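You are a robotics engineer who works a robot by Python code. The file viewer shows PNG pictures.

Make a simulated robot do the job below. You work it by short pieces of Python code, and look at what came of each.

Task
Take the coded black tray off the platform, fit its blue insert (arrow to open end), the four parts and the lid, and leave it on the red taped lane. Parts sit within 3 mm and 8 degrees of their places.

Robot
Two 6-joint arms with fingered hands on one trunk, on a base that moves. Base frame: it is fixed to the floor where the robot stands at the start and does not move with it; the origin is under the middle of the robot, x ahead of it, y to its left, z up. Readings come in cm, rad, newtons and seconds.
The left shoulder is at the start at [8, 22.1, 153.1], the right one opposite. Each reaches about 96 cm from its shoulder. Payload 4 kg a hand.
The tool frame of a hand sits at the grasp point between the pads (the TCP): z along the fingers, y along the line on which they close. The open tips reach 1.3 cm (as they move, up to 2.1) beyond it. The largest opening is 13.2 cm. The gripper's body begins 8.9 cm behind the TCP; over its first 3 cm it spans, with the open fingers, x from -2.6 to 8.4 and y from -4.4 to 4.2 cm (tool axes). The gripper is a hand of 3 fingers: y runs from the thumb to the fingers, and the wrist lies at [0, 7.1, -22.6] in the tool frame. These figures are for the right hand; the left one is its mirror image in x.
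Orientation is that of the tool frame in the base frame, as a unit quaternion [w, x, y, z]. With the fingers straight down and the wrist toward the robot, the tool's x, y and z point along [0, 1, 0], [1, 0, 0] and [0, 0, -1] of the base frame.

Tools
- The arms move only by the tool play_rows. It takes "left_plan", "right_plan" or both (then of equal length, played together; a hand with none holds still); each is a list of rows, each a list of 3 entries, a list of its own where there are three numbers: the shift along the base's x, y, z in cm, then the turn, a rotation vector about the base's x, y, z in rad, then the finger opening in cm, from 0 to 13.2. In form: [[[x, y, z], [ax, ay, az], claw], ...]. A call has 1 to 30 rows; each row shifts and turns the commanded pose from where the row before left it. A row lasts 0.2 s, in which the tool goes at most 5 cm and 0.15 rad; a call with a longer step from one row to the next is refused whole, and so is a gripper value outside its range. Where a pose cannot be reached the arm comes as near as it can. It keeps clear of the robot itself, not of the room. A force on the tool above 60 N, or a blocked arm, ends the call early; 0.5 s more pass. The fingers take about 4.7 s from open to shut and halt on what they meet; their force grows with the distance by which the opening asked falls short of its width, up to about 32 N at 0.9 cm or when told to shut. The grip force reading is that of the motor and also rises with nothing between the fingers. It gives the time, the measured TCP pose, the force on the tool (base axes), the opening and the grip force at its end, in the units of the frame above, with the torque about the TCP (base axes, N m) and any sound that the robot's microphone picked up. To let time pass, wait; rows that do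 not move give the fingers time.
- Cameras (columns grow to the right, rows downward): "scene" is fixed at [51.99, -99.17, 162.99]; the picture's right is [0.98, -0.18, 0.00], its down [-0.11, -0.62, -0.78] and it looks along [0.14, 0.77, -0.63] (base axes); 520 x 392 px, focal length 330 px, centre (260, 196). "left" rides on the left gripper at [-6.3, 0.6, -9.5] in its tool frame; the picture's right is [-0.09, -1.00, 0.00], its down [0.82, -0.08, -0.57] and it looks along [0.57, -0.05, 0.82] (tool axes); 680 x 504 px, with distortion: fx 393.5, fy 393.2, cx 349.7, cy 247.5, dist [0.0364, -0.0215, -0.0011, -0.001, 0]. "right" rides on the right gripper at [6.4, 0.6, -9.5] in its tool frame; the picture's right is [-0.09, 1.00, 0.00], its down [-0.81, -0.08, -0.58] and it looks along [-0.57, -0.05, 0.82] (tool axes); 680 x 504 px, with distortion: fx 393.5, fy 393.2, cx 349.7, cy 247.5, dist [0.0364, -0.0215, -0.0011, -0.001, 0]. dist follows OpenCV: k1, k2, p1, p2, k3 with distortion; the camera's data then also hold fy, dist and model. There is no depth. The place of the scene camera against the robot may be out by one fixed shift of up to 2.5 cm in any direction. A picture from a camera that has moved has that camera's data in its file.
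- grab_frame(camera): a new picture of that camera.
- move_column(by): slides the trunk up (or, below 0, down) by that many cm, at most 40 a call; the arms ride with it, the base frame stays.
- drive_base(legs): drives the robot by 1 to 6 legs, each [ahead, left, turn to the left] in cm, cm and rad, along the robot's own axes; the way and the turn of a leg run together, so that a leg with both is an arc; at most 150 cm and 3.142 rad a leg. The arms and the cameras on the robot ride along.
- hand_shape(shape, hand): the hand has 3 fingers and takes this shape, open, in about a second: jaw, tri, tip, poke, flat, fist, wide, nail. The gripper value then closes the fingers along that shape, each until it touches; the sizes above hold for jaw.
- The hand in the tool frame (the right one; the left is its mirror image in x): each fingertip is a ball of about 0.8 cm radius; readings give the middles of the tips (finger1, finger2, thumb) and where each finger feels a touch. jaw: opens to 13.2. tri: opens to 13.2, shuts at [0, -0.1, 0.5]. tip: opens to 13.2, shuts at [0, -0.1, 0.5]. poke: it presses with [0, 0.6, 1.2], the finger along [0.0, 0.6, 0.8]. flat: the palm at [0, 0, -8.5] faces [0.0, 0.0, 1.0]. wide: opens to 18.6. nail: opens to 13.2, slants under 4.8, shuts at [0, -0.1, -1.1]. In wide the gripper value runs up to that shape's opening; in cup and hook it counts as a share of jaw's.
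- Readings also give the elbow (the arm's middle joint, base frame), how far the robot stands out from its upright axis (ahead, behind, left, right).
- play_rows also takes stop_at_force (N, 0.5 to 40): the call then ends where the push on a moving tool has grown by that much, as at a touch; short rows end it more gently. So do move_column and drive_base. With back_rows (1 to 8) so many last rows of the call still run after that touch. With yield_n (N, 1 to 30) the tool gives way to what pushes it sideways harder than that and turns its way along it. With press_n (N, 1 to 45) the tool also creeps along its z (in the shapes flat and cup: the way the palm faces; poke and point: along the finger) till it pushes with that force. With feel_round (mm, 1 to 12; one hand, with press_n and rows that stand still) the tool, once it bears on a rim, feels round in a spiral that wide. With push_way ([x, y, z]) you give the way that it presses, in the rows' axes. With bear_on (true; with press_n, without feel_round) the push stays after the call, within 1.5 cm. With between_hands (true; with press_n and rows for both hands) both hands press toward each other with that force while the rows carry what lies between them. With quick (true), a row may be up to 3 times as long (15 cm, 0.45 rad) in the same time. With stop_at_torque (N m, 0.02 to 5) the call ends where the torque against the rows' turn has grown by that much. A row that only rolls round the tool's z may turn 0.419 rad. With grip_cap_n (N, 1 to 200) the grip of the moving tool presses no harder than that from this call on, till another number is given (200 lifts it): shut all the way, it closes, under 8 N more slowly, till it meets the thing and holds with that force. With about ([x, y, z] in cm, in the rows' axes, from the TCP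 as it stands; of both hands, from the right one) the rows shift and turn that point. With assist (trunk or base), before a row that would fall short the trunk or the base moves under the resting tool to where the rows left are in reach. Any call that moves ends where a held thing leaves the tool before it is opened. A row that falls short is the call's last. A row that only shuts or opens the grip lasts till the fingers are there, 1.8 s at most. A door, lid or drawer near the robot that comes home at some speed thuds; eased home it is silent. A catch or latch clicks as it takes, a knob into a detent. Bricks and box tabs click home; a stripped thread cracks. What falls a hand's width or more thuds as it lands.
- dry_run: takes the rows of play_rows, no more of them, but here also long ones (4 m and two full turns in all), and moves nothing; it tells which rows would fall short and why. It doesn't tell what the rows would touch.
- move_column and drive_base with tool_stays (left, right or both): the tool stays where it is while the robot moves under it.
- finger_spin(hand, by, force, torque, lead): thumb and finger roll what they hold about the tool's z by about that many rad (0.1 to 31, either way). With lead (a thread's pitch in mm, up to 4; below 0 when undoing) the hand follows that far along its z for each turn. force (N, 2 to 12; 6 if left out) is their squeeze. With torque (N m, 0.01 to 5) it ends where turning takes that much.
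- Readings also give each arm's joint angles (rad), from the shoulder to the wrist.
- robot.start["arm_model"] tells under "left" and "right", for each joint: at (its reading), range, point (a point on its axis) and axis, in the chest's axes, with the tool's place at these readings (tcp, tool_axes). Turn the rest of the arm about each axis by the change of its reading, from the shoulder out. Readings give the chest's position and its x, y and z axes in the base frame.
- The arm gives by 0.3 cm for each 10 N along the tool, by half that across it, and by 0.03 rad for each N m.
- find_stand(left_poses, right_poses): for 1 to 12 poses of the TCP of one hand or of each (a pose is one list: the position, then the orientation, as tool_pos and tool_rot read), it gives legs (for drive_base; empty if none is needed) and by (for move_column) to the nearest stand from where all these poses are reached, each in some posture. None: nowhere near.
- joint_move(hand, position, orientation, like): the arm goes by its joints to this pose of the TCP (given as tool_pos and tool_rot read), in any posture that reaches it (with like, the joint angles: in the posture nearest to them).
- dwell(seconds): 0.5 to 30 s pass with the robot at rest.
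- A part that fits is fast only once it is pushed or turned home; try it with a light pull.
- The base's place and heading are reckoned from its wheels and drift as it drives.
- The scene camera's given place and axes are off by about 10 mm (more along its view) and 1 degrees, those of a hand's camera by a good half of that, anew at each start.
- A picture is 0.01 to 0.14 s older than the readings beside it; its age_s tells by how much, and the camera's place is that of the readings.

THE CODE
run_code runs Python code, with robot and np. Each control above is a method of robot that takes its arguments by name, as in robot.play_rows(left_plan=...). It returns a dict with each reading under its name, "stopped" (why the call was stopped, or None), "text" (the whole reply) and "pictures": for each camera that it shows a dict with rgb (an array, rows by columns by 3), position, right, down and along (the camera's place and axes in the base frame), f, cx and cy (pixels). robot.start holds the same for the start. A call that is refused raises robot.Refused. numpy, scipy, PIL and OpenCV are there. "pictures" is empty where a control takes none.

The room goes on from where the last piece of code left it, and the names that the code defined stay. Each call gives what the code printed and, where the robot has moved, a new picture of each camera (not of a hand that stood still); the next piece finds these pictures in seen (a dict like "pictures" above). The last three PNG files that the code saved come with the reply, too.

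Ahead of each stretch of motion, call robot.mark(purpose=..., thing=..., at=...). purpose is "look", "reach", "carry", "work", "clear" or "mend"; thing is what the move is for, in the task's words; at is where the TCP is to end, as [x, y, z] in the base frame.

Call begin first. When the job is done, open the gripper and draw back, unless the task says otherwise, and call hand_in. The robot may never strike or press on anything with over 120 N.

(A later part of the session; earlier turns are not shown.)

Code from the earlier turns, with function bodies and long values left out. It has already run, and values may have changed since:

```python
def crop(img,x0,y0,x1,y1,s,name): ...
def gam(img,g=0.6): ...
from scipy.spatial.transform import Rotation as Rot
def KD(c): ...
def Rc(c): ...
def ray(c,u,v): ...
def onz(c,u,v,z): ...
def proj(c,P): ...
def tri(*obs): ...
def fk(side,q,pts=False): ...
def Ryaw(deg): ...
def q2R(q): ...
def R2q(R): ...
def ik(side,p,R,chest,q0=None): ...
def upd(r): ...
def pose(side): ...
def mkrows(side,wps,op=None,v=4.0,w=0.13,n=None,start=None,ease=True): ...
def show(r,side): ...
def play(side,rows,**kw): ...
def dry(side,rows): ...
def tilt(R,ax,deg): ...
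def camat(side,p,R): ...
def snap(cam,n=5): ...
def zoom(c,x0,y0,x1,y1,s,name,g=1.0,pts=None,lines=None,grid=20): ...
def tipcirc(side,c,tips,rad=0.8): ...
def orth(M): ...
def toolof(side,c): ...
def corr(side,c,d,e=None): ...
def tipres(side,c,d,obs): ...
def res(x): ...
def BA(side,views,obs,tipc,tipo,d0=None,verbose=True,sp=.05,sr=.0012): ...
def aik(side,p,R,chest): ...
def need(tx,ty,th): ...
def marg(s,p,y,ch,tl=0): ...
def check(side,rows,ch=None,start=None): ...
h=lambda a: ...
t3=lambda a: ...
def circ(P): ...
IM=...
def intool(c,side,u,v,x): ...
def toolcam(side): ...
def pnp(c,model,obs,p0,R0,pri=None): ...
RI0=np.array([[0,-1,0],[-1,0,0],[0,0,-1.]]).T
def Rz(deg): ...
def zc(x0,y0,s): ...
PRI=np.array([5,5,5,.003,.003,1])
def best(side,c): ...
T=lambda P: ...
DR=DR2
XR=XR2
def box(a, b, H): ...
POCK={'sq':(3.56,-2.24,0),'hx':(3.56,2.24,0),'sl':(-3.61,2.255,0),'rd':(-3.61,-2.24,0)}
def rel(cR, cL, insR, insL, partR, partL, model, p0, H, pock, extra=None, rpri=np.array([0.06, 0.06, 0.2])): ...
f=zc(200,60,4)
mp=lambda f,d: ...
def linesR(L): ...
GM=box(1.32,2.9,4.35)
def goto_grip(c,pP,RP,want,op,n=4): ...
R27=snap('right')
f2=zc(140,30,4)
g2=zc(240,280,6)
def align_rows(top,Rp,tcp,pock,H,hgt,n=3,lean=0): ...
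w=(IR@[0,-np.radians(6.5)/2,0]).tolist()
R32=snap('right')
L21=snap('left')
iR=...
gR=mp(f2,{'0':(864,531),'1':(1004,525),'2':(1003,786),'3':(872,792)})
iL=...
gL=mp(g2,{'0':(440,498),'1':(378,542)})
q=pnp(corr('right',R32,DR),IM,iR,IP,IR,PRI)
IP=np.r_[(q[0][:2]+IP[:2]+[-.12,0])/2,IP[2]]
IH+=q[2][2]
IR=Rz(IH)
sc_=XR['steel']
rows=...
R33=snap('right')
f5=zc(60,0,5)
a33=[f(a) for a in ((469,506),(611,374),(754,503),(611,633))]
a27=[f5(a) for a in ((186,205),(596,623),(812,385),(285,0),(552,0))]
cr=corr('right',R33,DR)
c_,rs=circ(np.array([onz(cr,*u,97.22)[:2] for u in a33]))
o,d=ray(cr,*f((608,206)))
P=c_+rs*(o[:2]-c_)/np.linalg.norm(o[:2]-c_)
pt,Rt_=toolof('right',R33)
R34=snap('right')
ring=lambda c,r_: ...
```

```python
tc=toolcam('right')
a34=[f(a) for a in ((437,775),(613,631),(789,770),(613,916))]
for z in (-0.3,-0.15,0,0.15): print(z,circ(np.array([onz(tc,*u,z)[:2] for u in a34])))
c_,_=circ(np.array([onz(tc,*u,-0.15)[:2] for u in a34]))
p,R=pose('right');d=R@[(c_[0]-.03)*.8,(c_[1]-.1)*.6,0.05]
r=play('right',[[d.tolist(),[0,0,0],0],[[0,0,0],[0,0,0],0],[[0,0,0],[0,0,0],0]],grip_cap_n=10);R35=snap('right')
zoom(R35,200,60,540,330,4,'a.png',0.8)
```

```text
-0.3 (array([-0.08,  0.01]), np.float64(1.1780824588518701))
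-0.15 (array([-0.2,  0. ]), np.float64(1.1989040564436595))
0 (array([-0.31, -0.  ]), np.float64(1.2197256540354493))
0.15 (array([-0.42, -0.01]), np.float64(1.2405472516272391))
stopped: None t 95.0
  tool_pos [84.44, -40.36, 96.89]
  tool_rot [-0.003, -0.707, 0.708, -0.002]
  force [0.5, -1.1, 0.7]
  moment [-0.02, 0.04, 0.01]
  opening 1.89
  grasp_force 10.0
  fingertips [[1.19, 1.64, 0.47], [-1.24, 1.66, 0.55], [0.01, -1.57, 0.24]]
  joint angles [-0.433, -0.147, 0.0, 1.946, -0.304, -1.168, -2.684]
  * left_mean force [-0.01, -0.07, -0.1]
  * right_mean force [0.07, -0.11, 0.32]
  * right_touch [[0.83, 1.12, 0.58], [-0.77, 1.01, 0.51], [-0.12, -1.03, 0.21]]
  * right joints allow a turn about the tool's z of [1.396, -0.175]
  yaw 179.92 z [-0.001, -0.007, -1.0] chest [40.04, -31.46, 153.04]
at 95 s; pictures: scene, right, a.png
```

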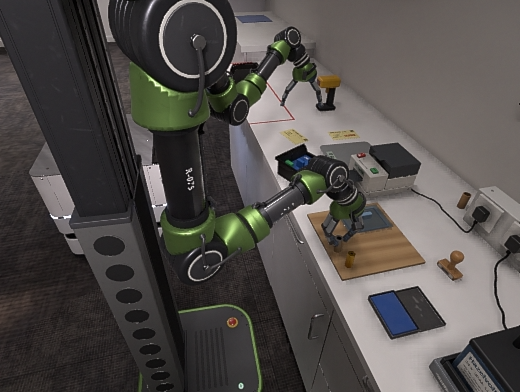

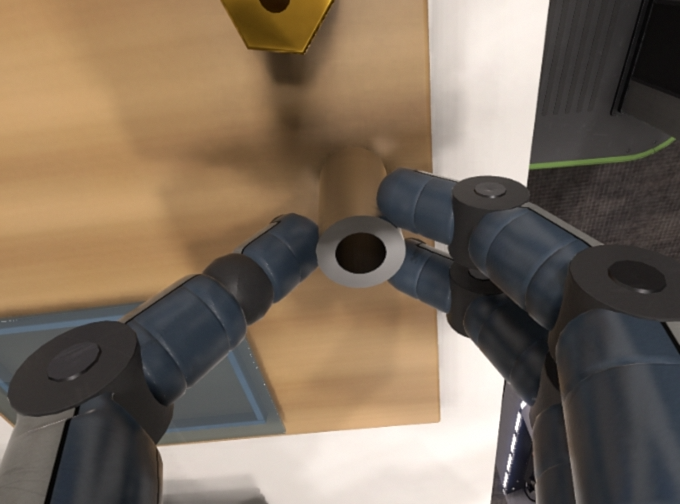

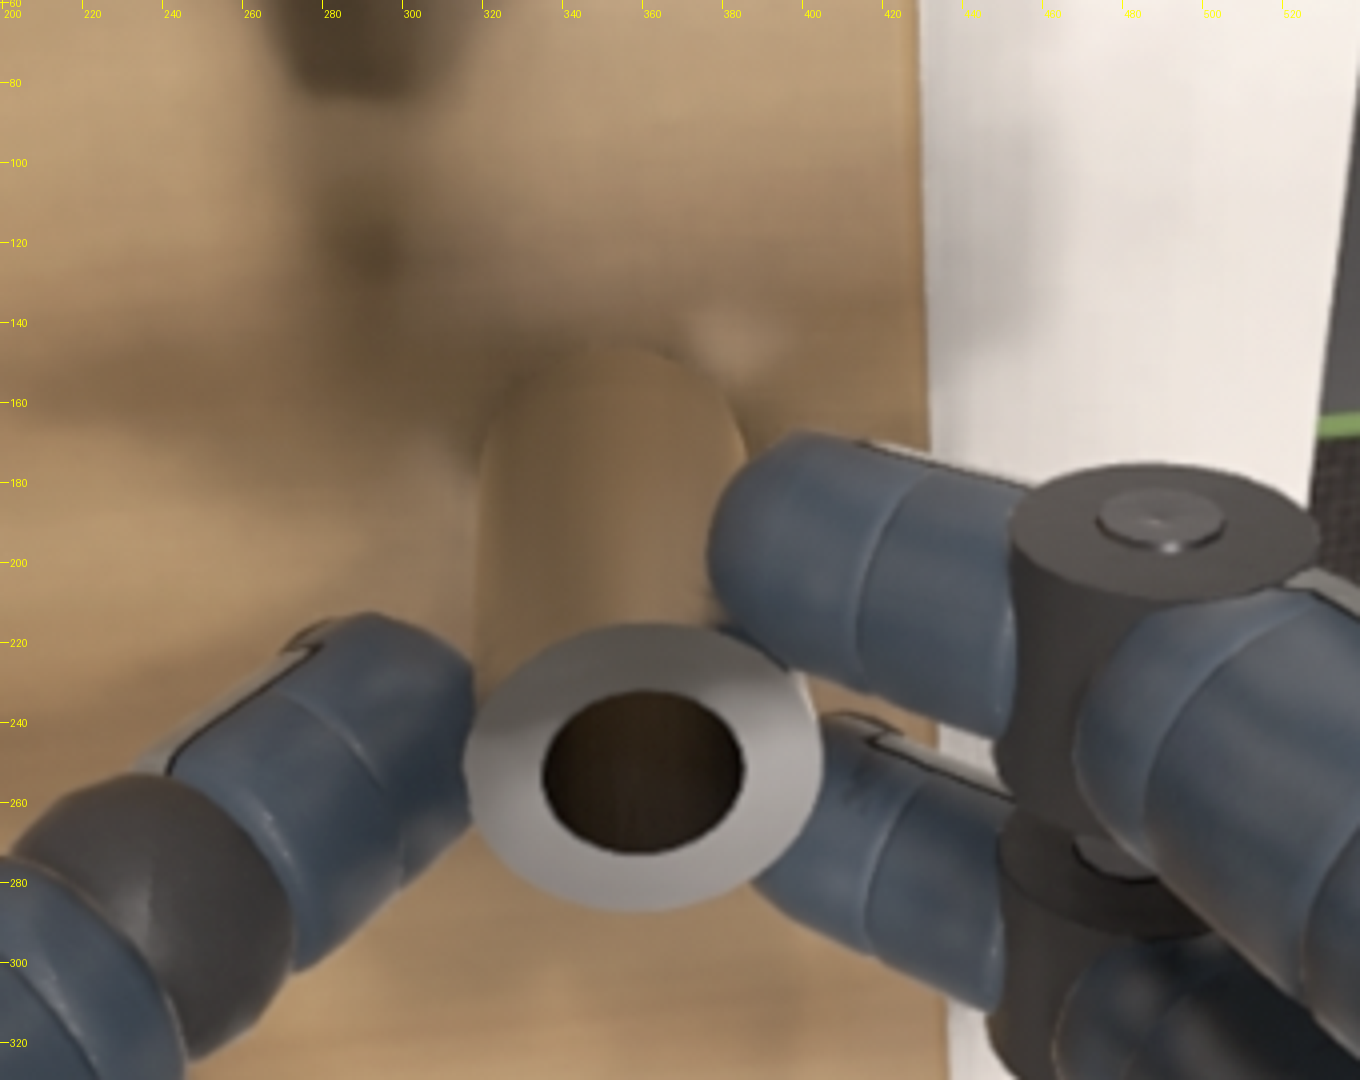

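```python
pS=np.array([0.05,0.22,-0.4]);HS=4.55
Rd=Rot.from_rotvec([0,np.radians(5),0]).as_matrix();RS=Rot.from_rotvec([np.radians(2),0,0]).as_matrix()@RI0
Rt=IR@Rd@RS.T;top=IP+IR@(np.array(POCK['rd'])+Rd@[0,0,HS+3.0]);tp=top-Rt@pS;print(tp)
robot.mark(purpose='carry',thing='steel sleeve',at=[tp[0],tp[1],97.8])
p,R=best('right',R35)
rows=mkrows('right',[(p+[0,0,2],R),([84.2,-32,104],Ryaw(186)),([83.8,-10,105.8],tilt(Rt,[0,0,1],-4)),([tp[0]+.1,tp[1],104.8],Rt),(tp,Rt)],op=0,v=3.4,w=0.135,start=(p+[0,0,.5],R))
rows=[[[0,0,.5],[0,0,0],0]]+rows;check('right',rows)
r=play('right',rows);R36=snap('right');L22=snap('left');print(toolof('right',R36)[0])
zoom(R36,140,30,480,300,4,'a.png',0.6);zoom(L22,240,280,420,480,6,'b.png',0.5,grid=10)
```

```text
[ 83.71  -4.08 101.31]
right 15 [0.3  0.28 0.26 0.29 0.32 0.31 0.31 0.31 0.3  0.3  0.29 0.29 0.31 0.31 0.33]
stopped: None t 98.5
  tool_pos [83.69, -4.3, 101.2]
  tool_rot [0.054, 0.864, -0.5, -0.033]
  force [-0.3, -1.5, -1.3]
  moment [0.01, 0.03, 0.01]
  opening 1.89
  grasp_force 9.3
  fingertips [[1.19, 1.64, 0.47], [-1.24, 1.66, 0.55], [0.01, -1.57, 0.24]]
  joint angles [-0.976, 0.541, 0.0, 1.19, -0.251, -1.211, -2.667]
  * right_touch [[0.78, 1.13, 0.36], [-0.78, 1.19, 0.43], [-0.05, -0.92, 0.31]]
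  * right joints allow a turn about the tool's z of [1.396, -0.175]
  yaw -150.11 z [-0.111, -0.06, -0.992] chest [40.15, -31.22, 153.12]
[ 83.71  -4.24 101.15]
at 99 s; pictures: scene, right, a.png, b.png
```

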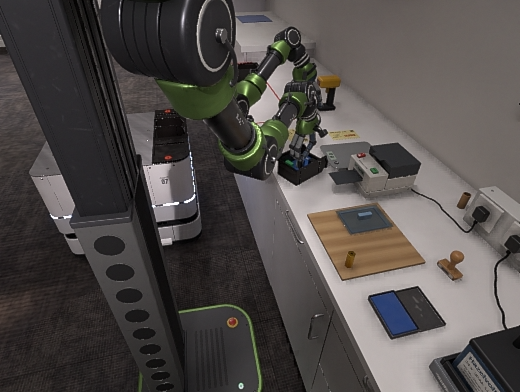

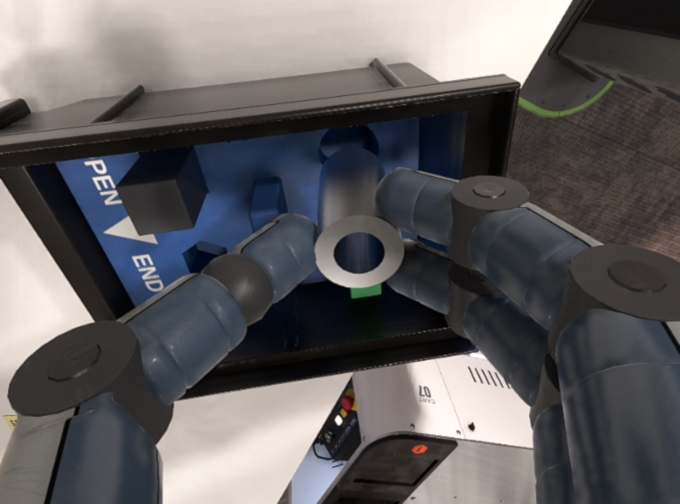

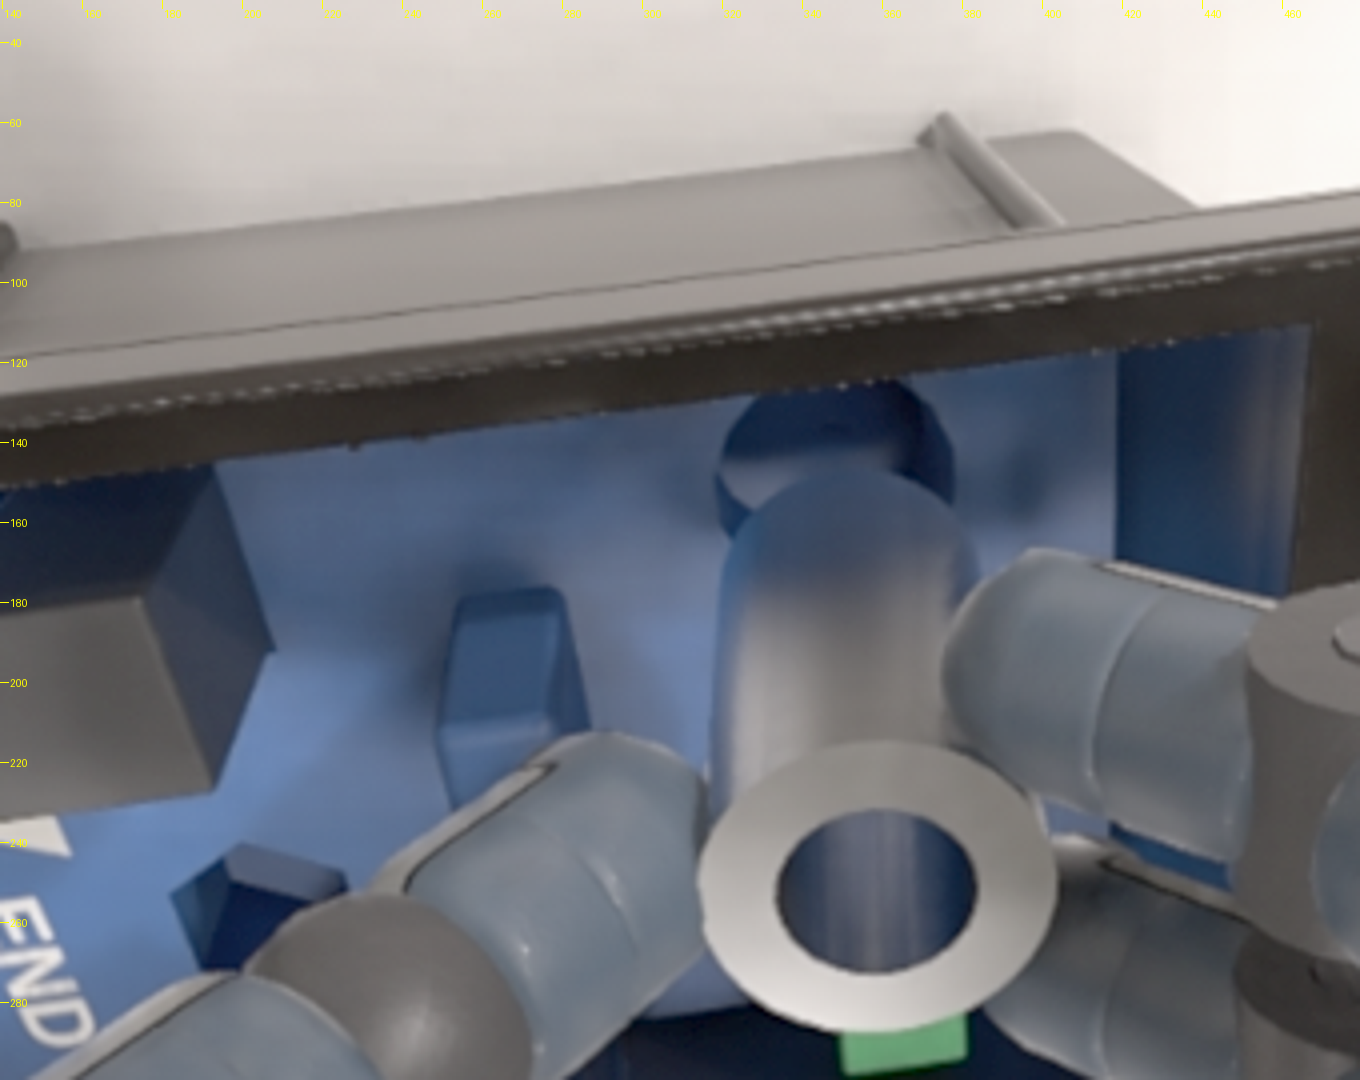

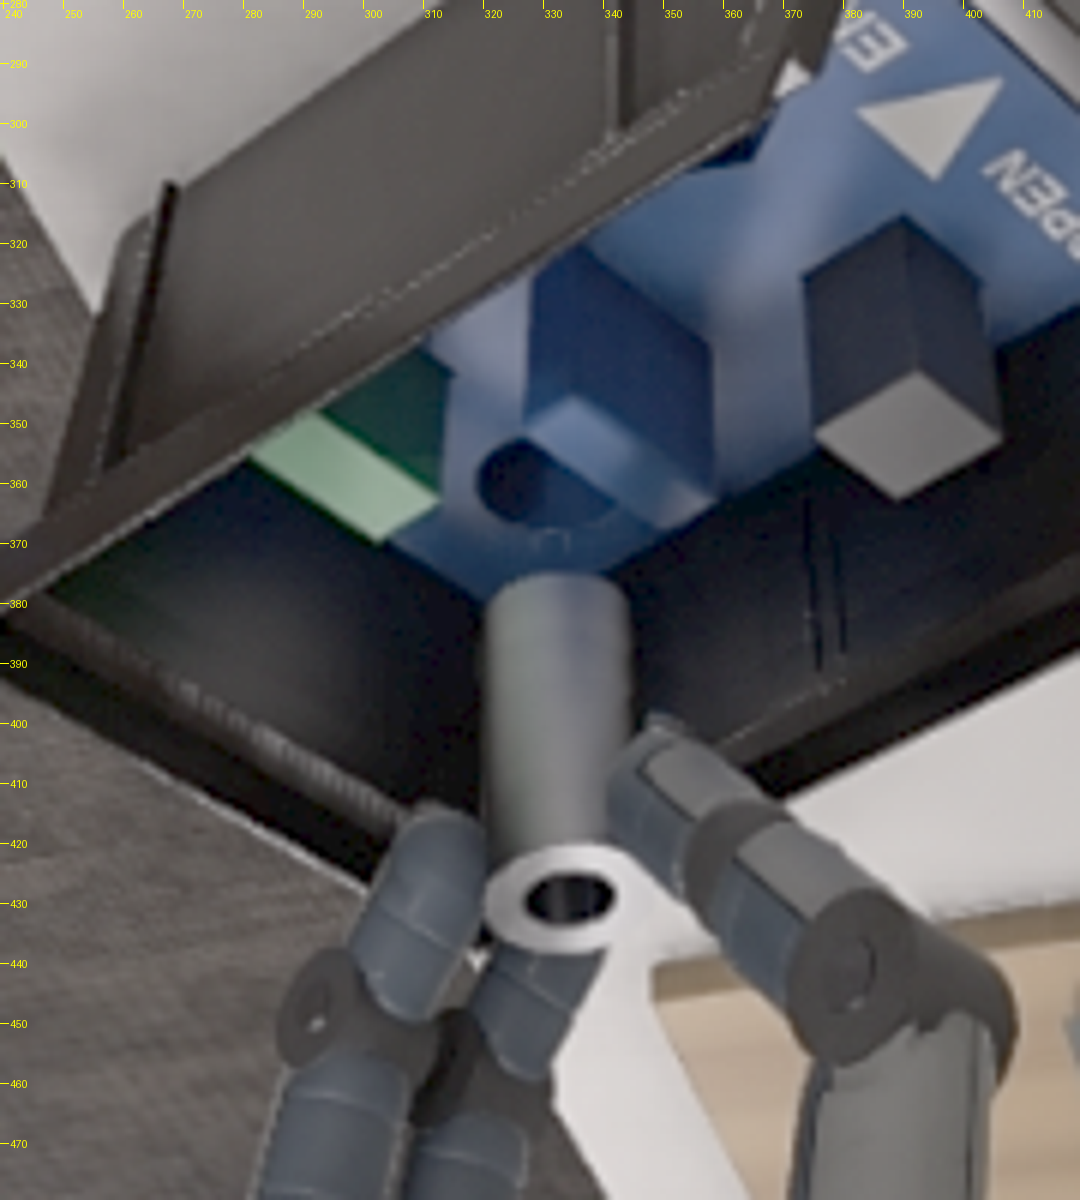

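```python
def ringres(c,pts,C,n,rad,sig=.03):
    o=[]
    for uv in pts:
        p,d=ray(c,*uv);P=p+d*((C-p)@n)/(d@n);o.append((np.linalg.norm(P-C)-rad)/sig)
    return np.array(o)
RSL=1.18;ez=np.array([0,0,1.]);PK=np.array(POCK['rd'])
def cyl(tR,bR,pR,tL,bL,pL,lines):
    lr=linesR(lines)
    def ex(a,b,t,Rp):
        n=Rp[:,2]
        return np.concatenate([ringres(a,tR,t,n,RSL),ringres(a,bR,t-HS*n,n,RSL),ringres(a,pR,PK,ez,1.28),ringres(b,tL,t,n,RSL,.06),ringres(b,bL,t-HS*n,n,RSL,.06),ringres(b,pL,PK,ez,1.28,.06),lr(a,b,t,Rp)])
    return ex
ml=lambda f,L:[f(a) for a in L]
iR=mp(f2,dict(sq2=(277,651),arr2=(73,857),hx0=(238,843),hx1=(343,870),hx5=(170,896)))
iL=mp(g2,dict(arr0=(1005,75),arr1=(935,182),arr2=(855,110),sq0=(985,282),sq3=(903,213),sq2=(799,277),sl0=(455,372)))
ex=cyl(ml(f2,[(698,890),(880,740),(1058,882),(876,1033)]),ml(f2,[(850,469),(790,487),(740,531),(920,488),(965,540)]),ml(f2,[(716,476),(724,440),(757,397),(905,381),(935,414),(952,447),(955,487)]),
 ml(g2,[(485,903),(578,843),(562,954)]),ml(g2,[(557,572),(487,612),(628,608)]),ml(g2,[(478,484),(550,528),(522,438)]),[(f2((1116,360)),0,-6.56),(f2((1115,550)),0,-6.56)])
top,Rp,tcp=rel(R36,L22,iR,iL,{},{'c':g2((569,899))},{'c':(0,0,0)},PK+[0.6,0,7.5],HS,PK,ex,rpri=np.array([.06,.2,.001]))
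ax=Rp[:,2];foot=top-HS*ax;print('axis at 3 mm depth',foot-ax*(foot[2]+0.3)/ax[2]-PK)
```

```text
cost 18.8 68 eR [ 0.   -0.01  0.07] eL [0.04 0.1  0.02]
top-pocket [ 0.63 -0.09  7.36] bottom-pocket [ 0.22 -0.07  2.83] rot [ 0.23  5.07 -0.  ]
tcp [-2.86 -2.34  7.01]
axis at 3 mm depth [-0.05 -0.06 -0.3 ]
at 99 s; pictures: none, as the robot has not moved
```

```python
r=play('right',align_rows(top,Rp,tcp,PK+[0.03,0,0],HS,0.55,n=4,lean=5));R37=snap('right');L23=snap('left')
zoom(R37,140,30,480,300,4,'a.png',0.6);zoom(L23,240,280,420,480,6,'b.png',0.5,grid=10)
```

```text
stopped: None t 100.0
  tool_pos [83.62, -4.29, 99.07]
  tool_rot [0.051, 0.864, -0.5, -0.028]
  force [0.4, 0.6, -1.6]
  moment [-0.02, 0.0, 0.01]
  opening 1.94
  grasp_force 10.6
  fingertips [[1.19, 1.64, 0.47], [-1.24, 1.66, 0.55], [0.01, -1.57, 0.24]]
  joint angles [-0.979, 0.538, 0.0, 1.133, -0.267, -1.15, -2.644]
  * right_touch [[0.77, 1.07, 0.35], [-0.79, 1.05, 0.44], [-0.03, -1.0, 0.3]]
  * right joints allow a turn about the tool's z of [1.222, -0.175]
  yaw -150.13 z [-0.099, -0.06, -0.993] chest [40.14, -31.22, 153.12]
at 100 s; pictures: scene, right, a.png, b.png
```

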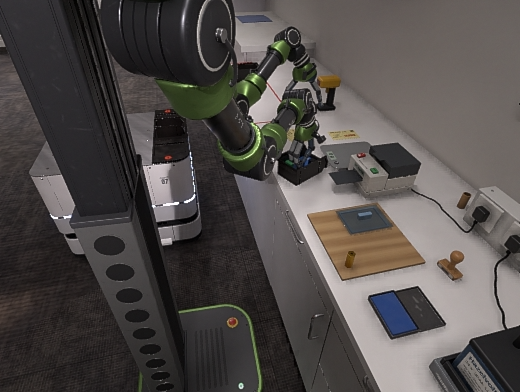

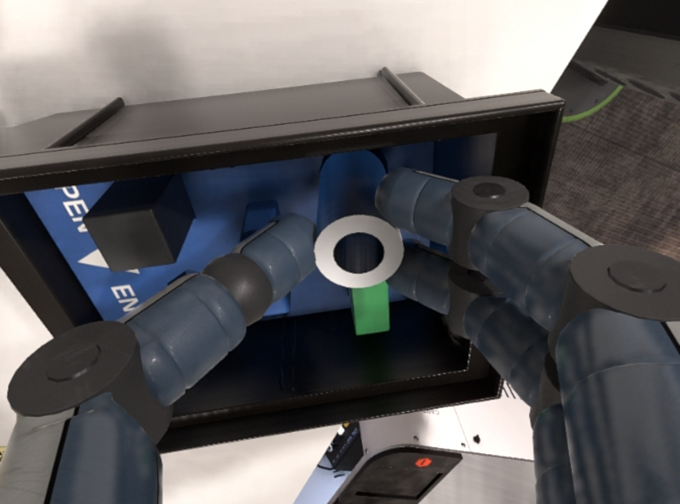

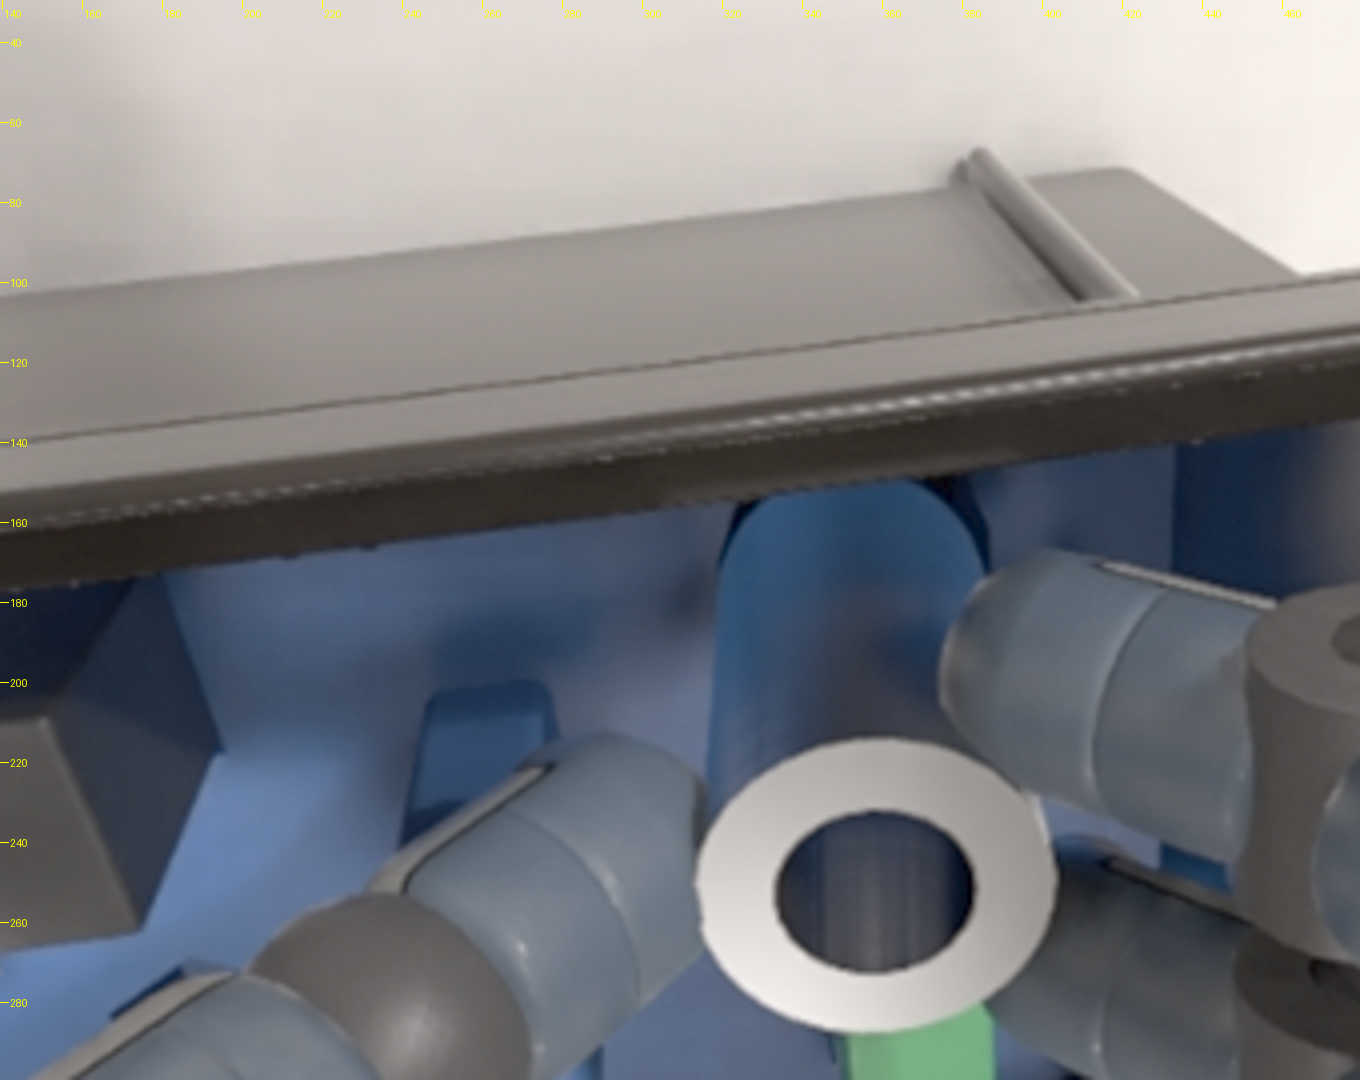

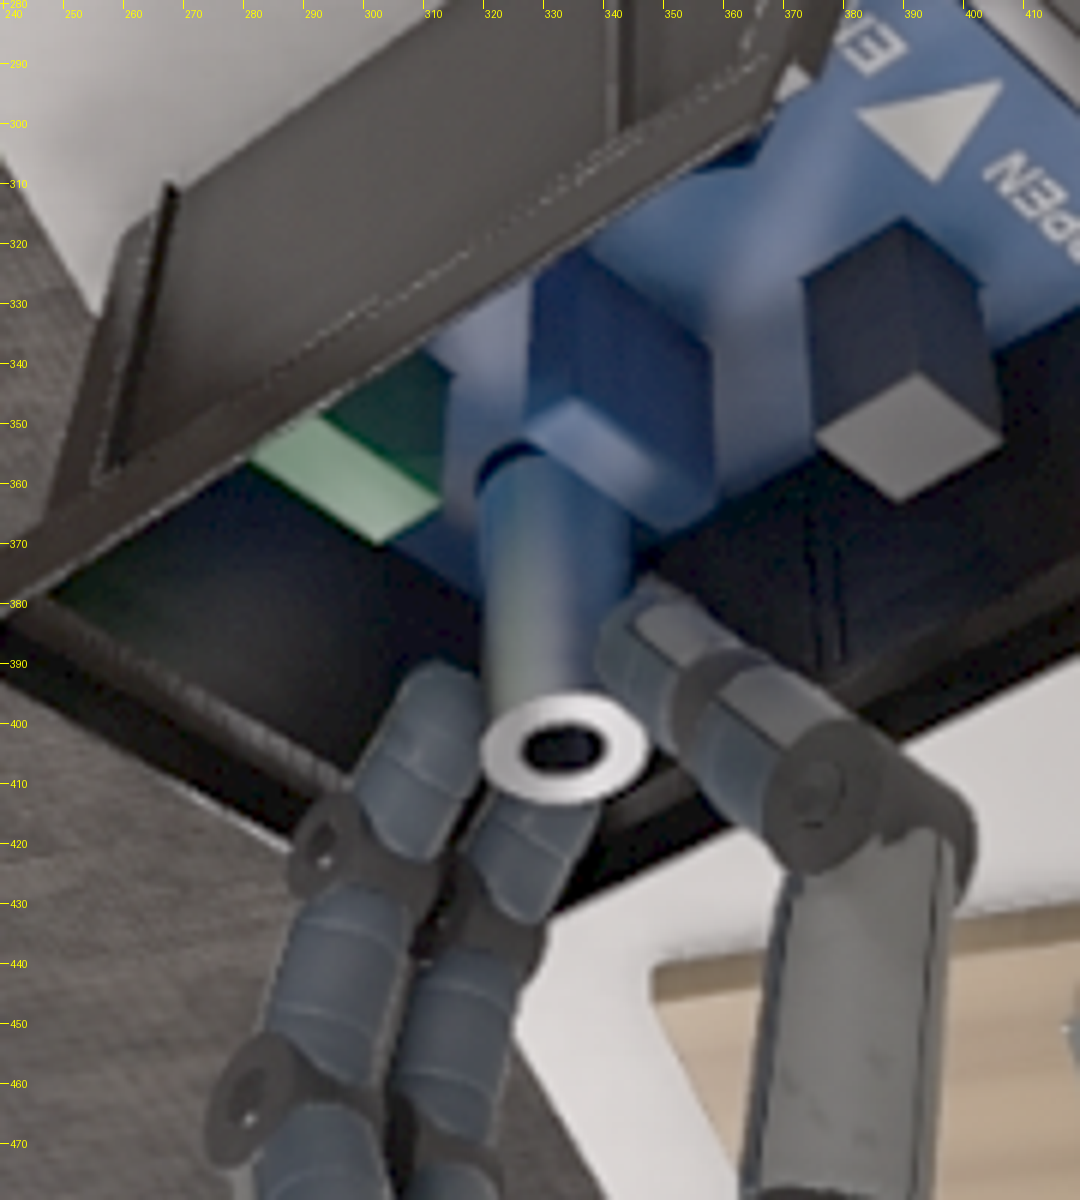

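```python
iR=mp(f2,dict(sq2=(227,751),hx0=(187,961),sl0=(831,1036)));iR.pop('sl0');iR['arr0']=(78.5,261)
iL=mp(g2,dict(arr0=(1005,78),arr1=(935,185),arr2=(855,113),sq0=(985,285),sq3=(903,215),sq2=(799,279),sl0=(456,374)))
ex=cyl(ml(f2,[(696,890),(880,737),(1057,882),(876,1033)]),ml(f2,[(745,522),(725,560),(925,489),(965,529)]),ml(f2,[(734,507),(720,555),(970,482),(990,535)]),
 ml(g2,[(481,752),(572,692),(558,804),(649,744)]),ml(g2,[(535,454),(492,474),(479,505)]),ml(g2,[(522,441),(488,459)]),[(f2((1174,460)),0,-6.56),(f2((1170,560)),0,-6.56),(f2((1160,855)),0,-6.56)])
top,Rp,tcp=rel(R37,L23,iR,iL,{},{'c':g2((564,748))},{'c':(0,0,0)},PK+[0.4,0,5.1],HS,PK,ex,rpri=np.array([.03,.2,.001]))
ax=Rp[:,2];foot=top-HS*ax;hit=foot-ax*(foot[2]+0.3)/ax[2]-PK;print('axis at 3 mm depth',hit)
d=IR@[-hit[0],-hit[1],0]*.8;L=foot[2]+0.75
if np.linalg.norm(d)<0.25:
    rows=[[(d-IR@ax*0.05).tolist(),[0,0,0],0]]+[[(-IR@ax*(L-.05)/8).tolist(),[0,0,0],0]]*8
    r=play('right',rows,stop_at_force=2.5);R38=snap('right');L24=snap('left')
    zoom(R38,200,130,540,400,4,'a.png',0.6);zoom(L24,240,280,420,480,6,'b.png',0.5,grid=10)
```

```text
cost 23.5 61 eR [-0.03  0.04 -0.05] eL [-0.11  0.07 -0.  ]
top-pocket [0.53 0.08 5.02] bottom-pocket [0.13 0.07 0.49] rot [-0.14  5.11  0.  ]
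tcp [-3.01 -2.21  4.76]
axis at 3 mm depth [ 0.06  0.07 -0.3 ]
stopped: None t 102.2
  tool_pos [83.38, -4.34, 97.69]
  tool_rot [0.051, 0.864, -0.5, -0.028]
  force [-0.6, 0.1, -1.2]
  moment [0.01, -0.02, 0.04]
  opening 1.94
  grasp_force 10.2
  fingertips [[1.19, 1.64, 0.47], [-1.24, 1.66, 0.55], [-0.03, -1.69, 0.32]]
  joint angles [-0.981, 0.534, 0.0, 1.103, -0.272, -1.117, -2.634]
  * right_touch [[0.84, 1.02, 0.37], [-0.83, 1.12, 0.42], [-0.12, -1.04, 0.29]]
  * right joints allow a turn about the tool's z of [1.222, -0.175]
  yaw -150.13 z [-0.099, -0.06, -0.993] chest [40.14, -31.22, 153.12]
at 102 s; pictures: scene, right, a.png, b.png
```

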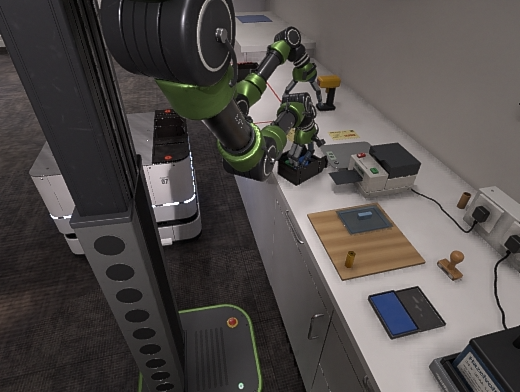

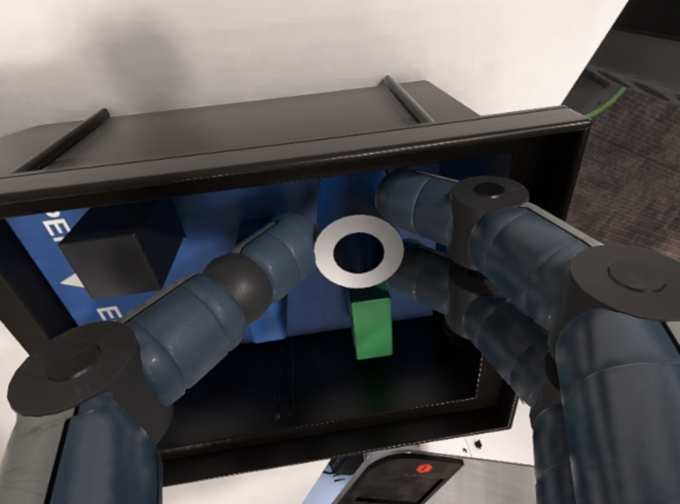

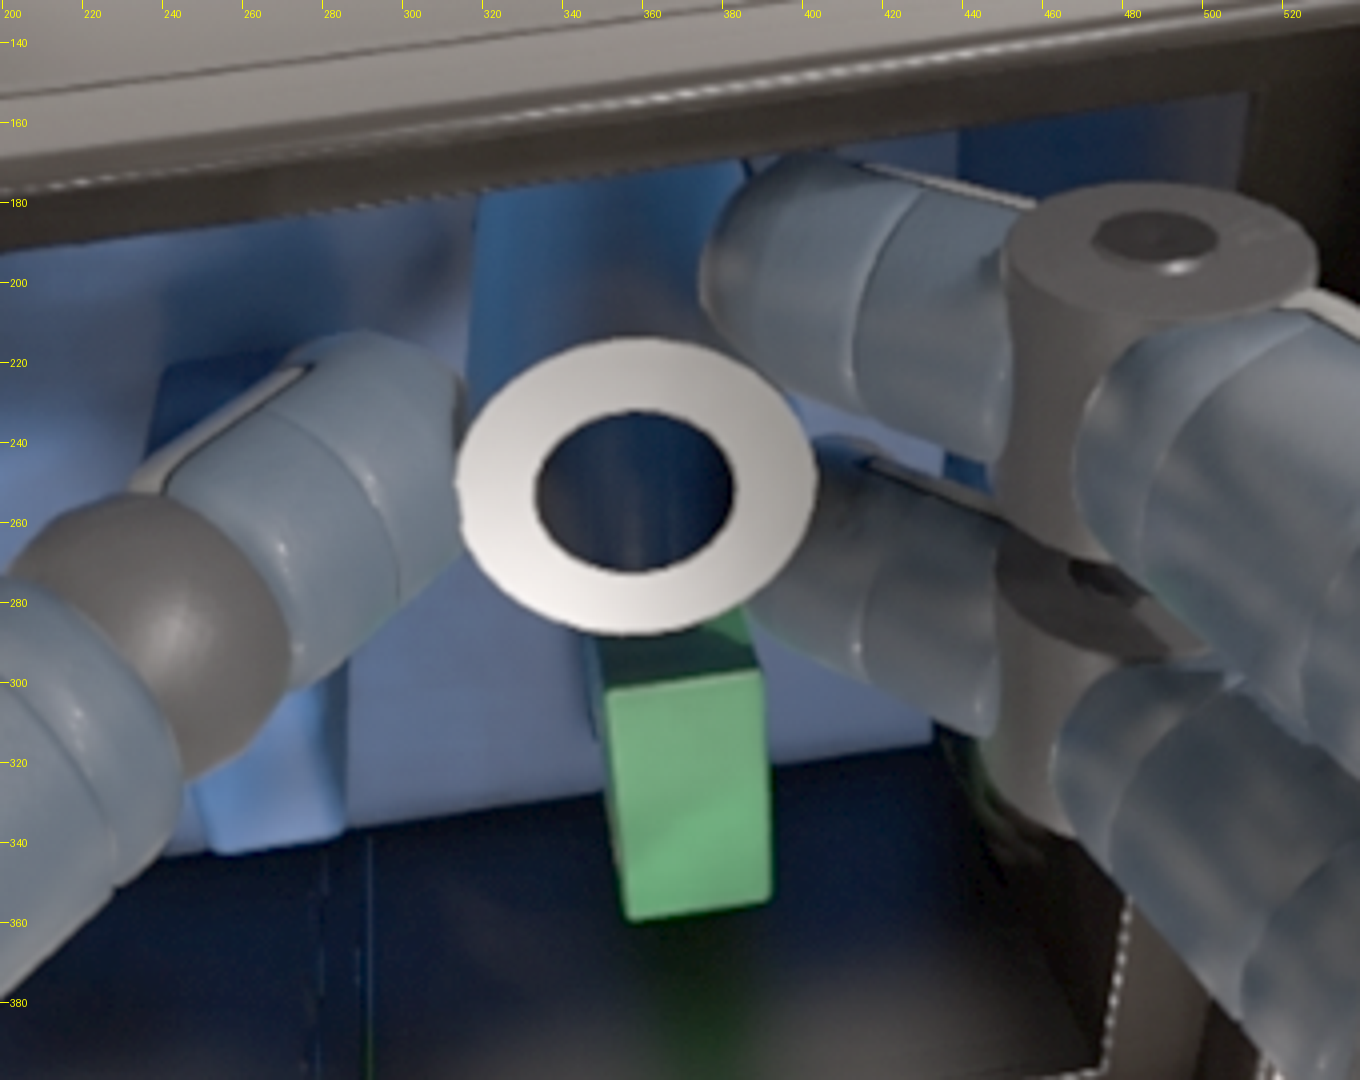

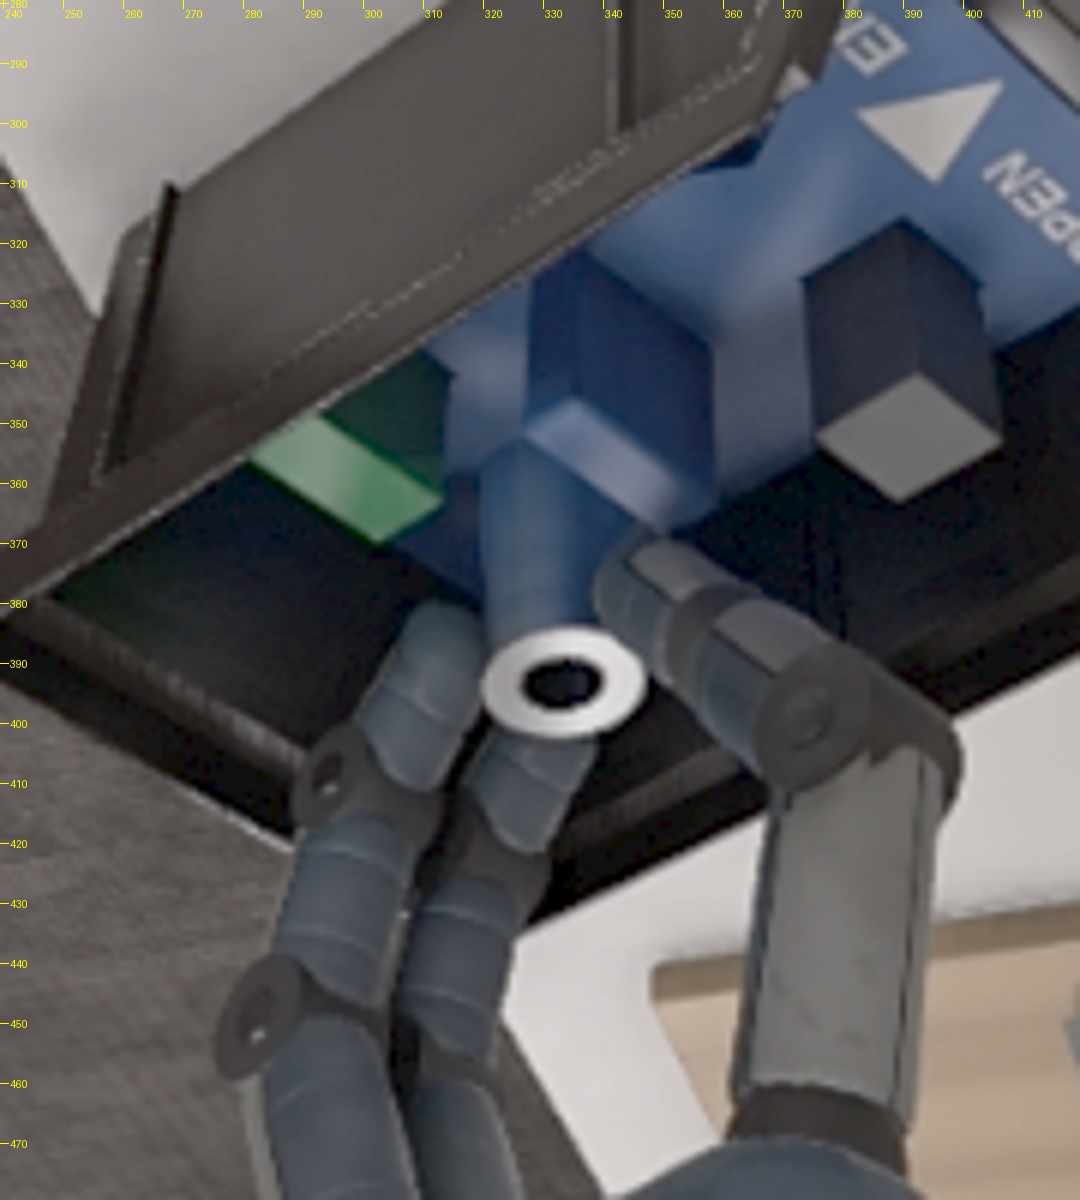

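```python
robot.mark(purpose='clear',thing='steel sleeve',at=[84.2,-4.3,102.8])
w=(IR@[0,-np.radians(6.6)/2,0]).tolist()
r=play('right',[[[0,0,0.08],[0,0,0],2.6],[[0,0,0.12],[0,0,0],2.6],[[0,0,0.3],[0,0,0],2.6],[[0.1,0,0.9],[0,0,0],2.6],[[0.3,0,1.8],w,4.4],[[0.4,-0.1,1.9],w,4.4]])
R39=snap('right');L25=snap('left')
zoom(R39,120,70,460,340,4,'a.png',0.6);zoom(L25,240,280,420,480,6,'b.png',0.5,grid=10)
```

```text
stopped: None t 104.4
  tool_pos [84.15, -4.5, 102.95]
  tool_rot [0.004, 0.866, -0.5, -0.003]
  force [-0.7, -0.1, 0.3]
  moment [0.05, -0.01, 0.01]
  opening 4.38
  grasp_force 0.1
  fingertips [[1.23, 2.92, 0.53], [-1.18, 2.85, 0.56], [-0.02, -3.1, 0.38]]
  joint angles [-0.988, 0.475, 0.0, 1.326, -0.311, -1.178, -2.655]
  * right joints allow a turn about the tool's z of [1.92, -0.175]
  yaw -150.00 z [-0.009, -0.004, -1.0] chest [40.13, -31.24, 153.12]
at 104 s; pictures: scene, right, a.png, b.png
```

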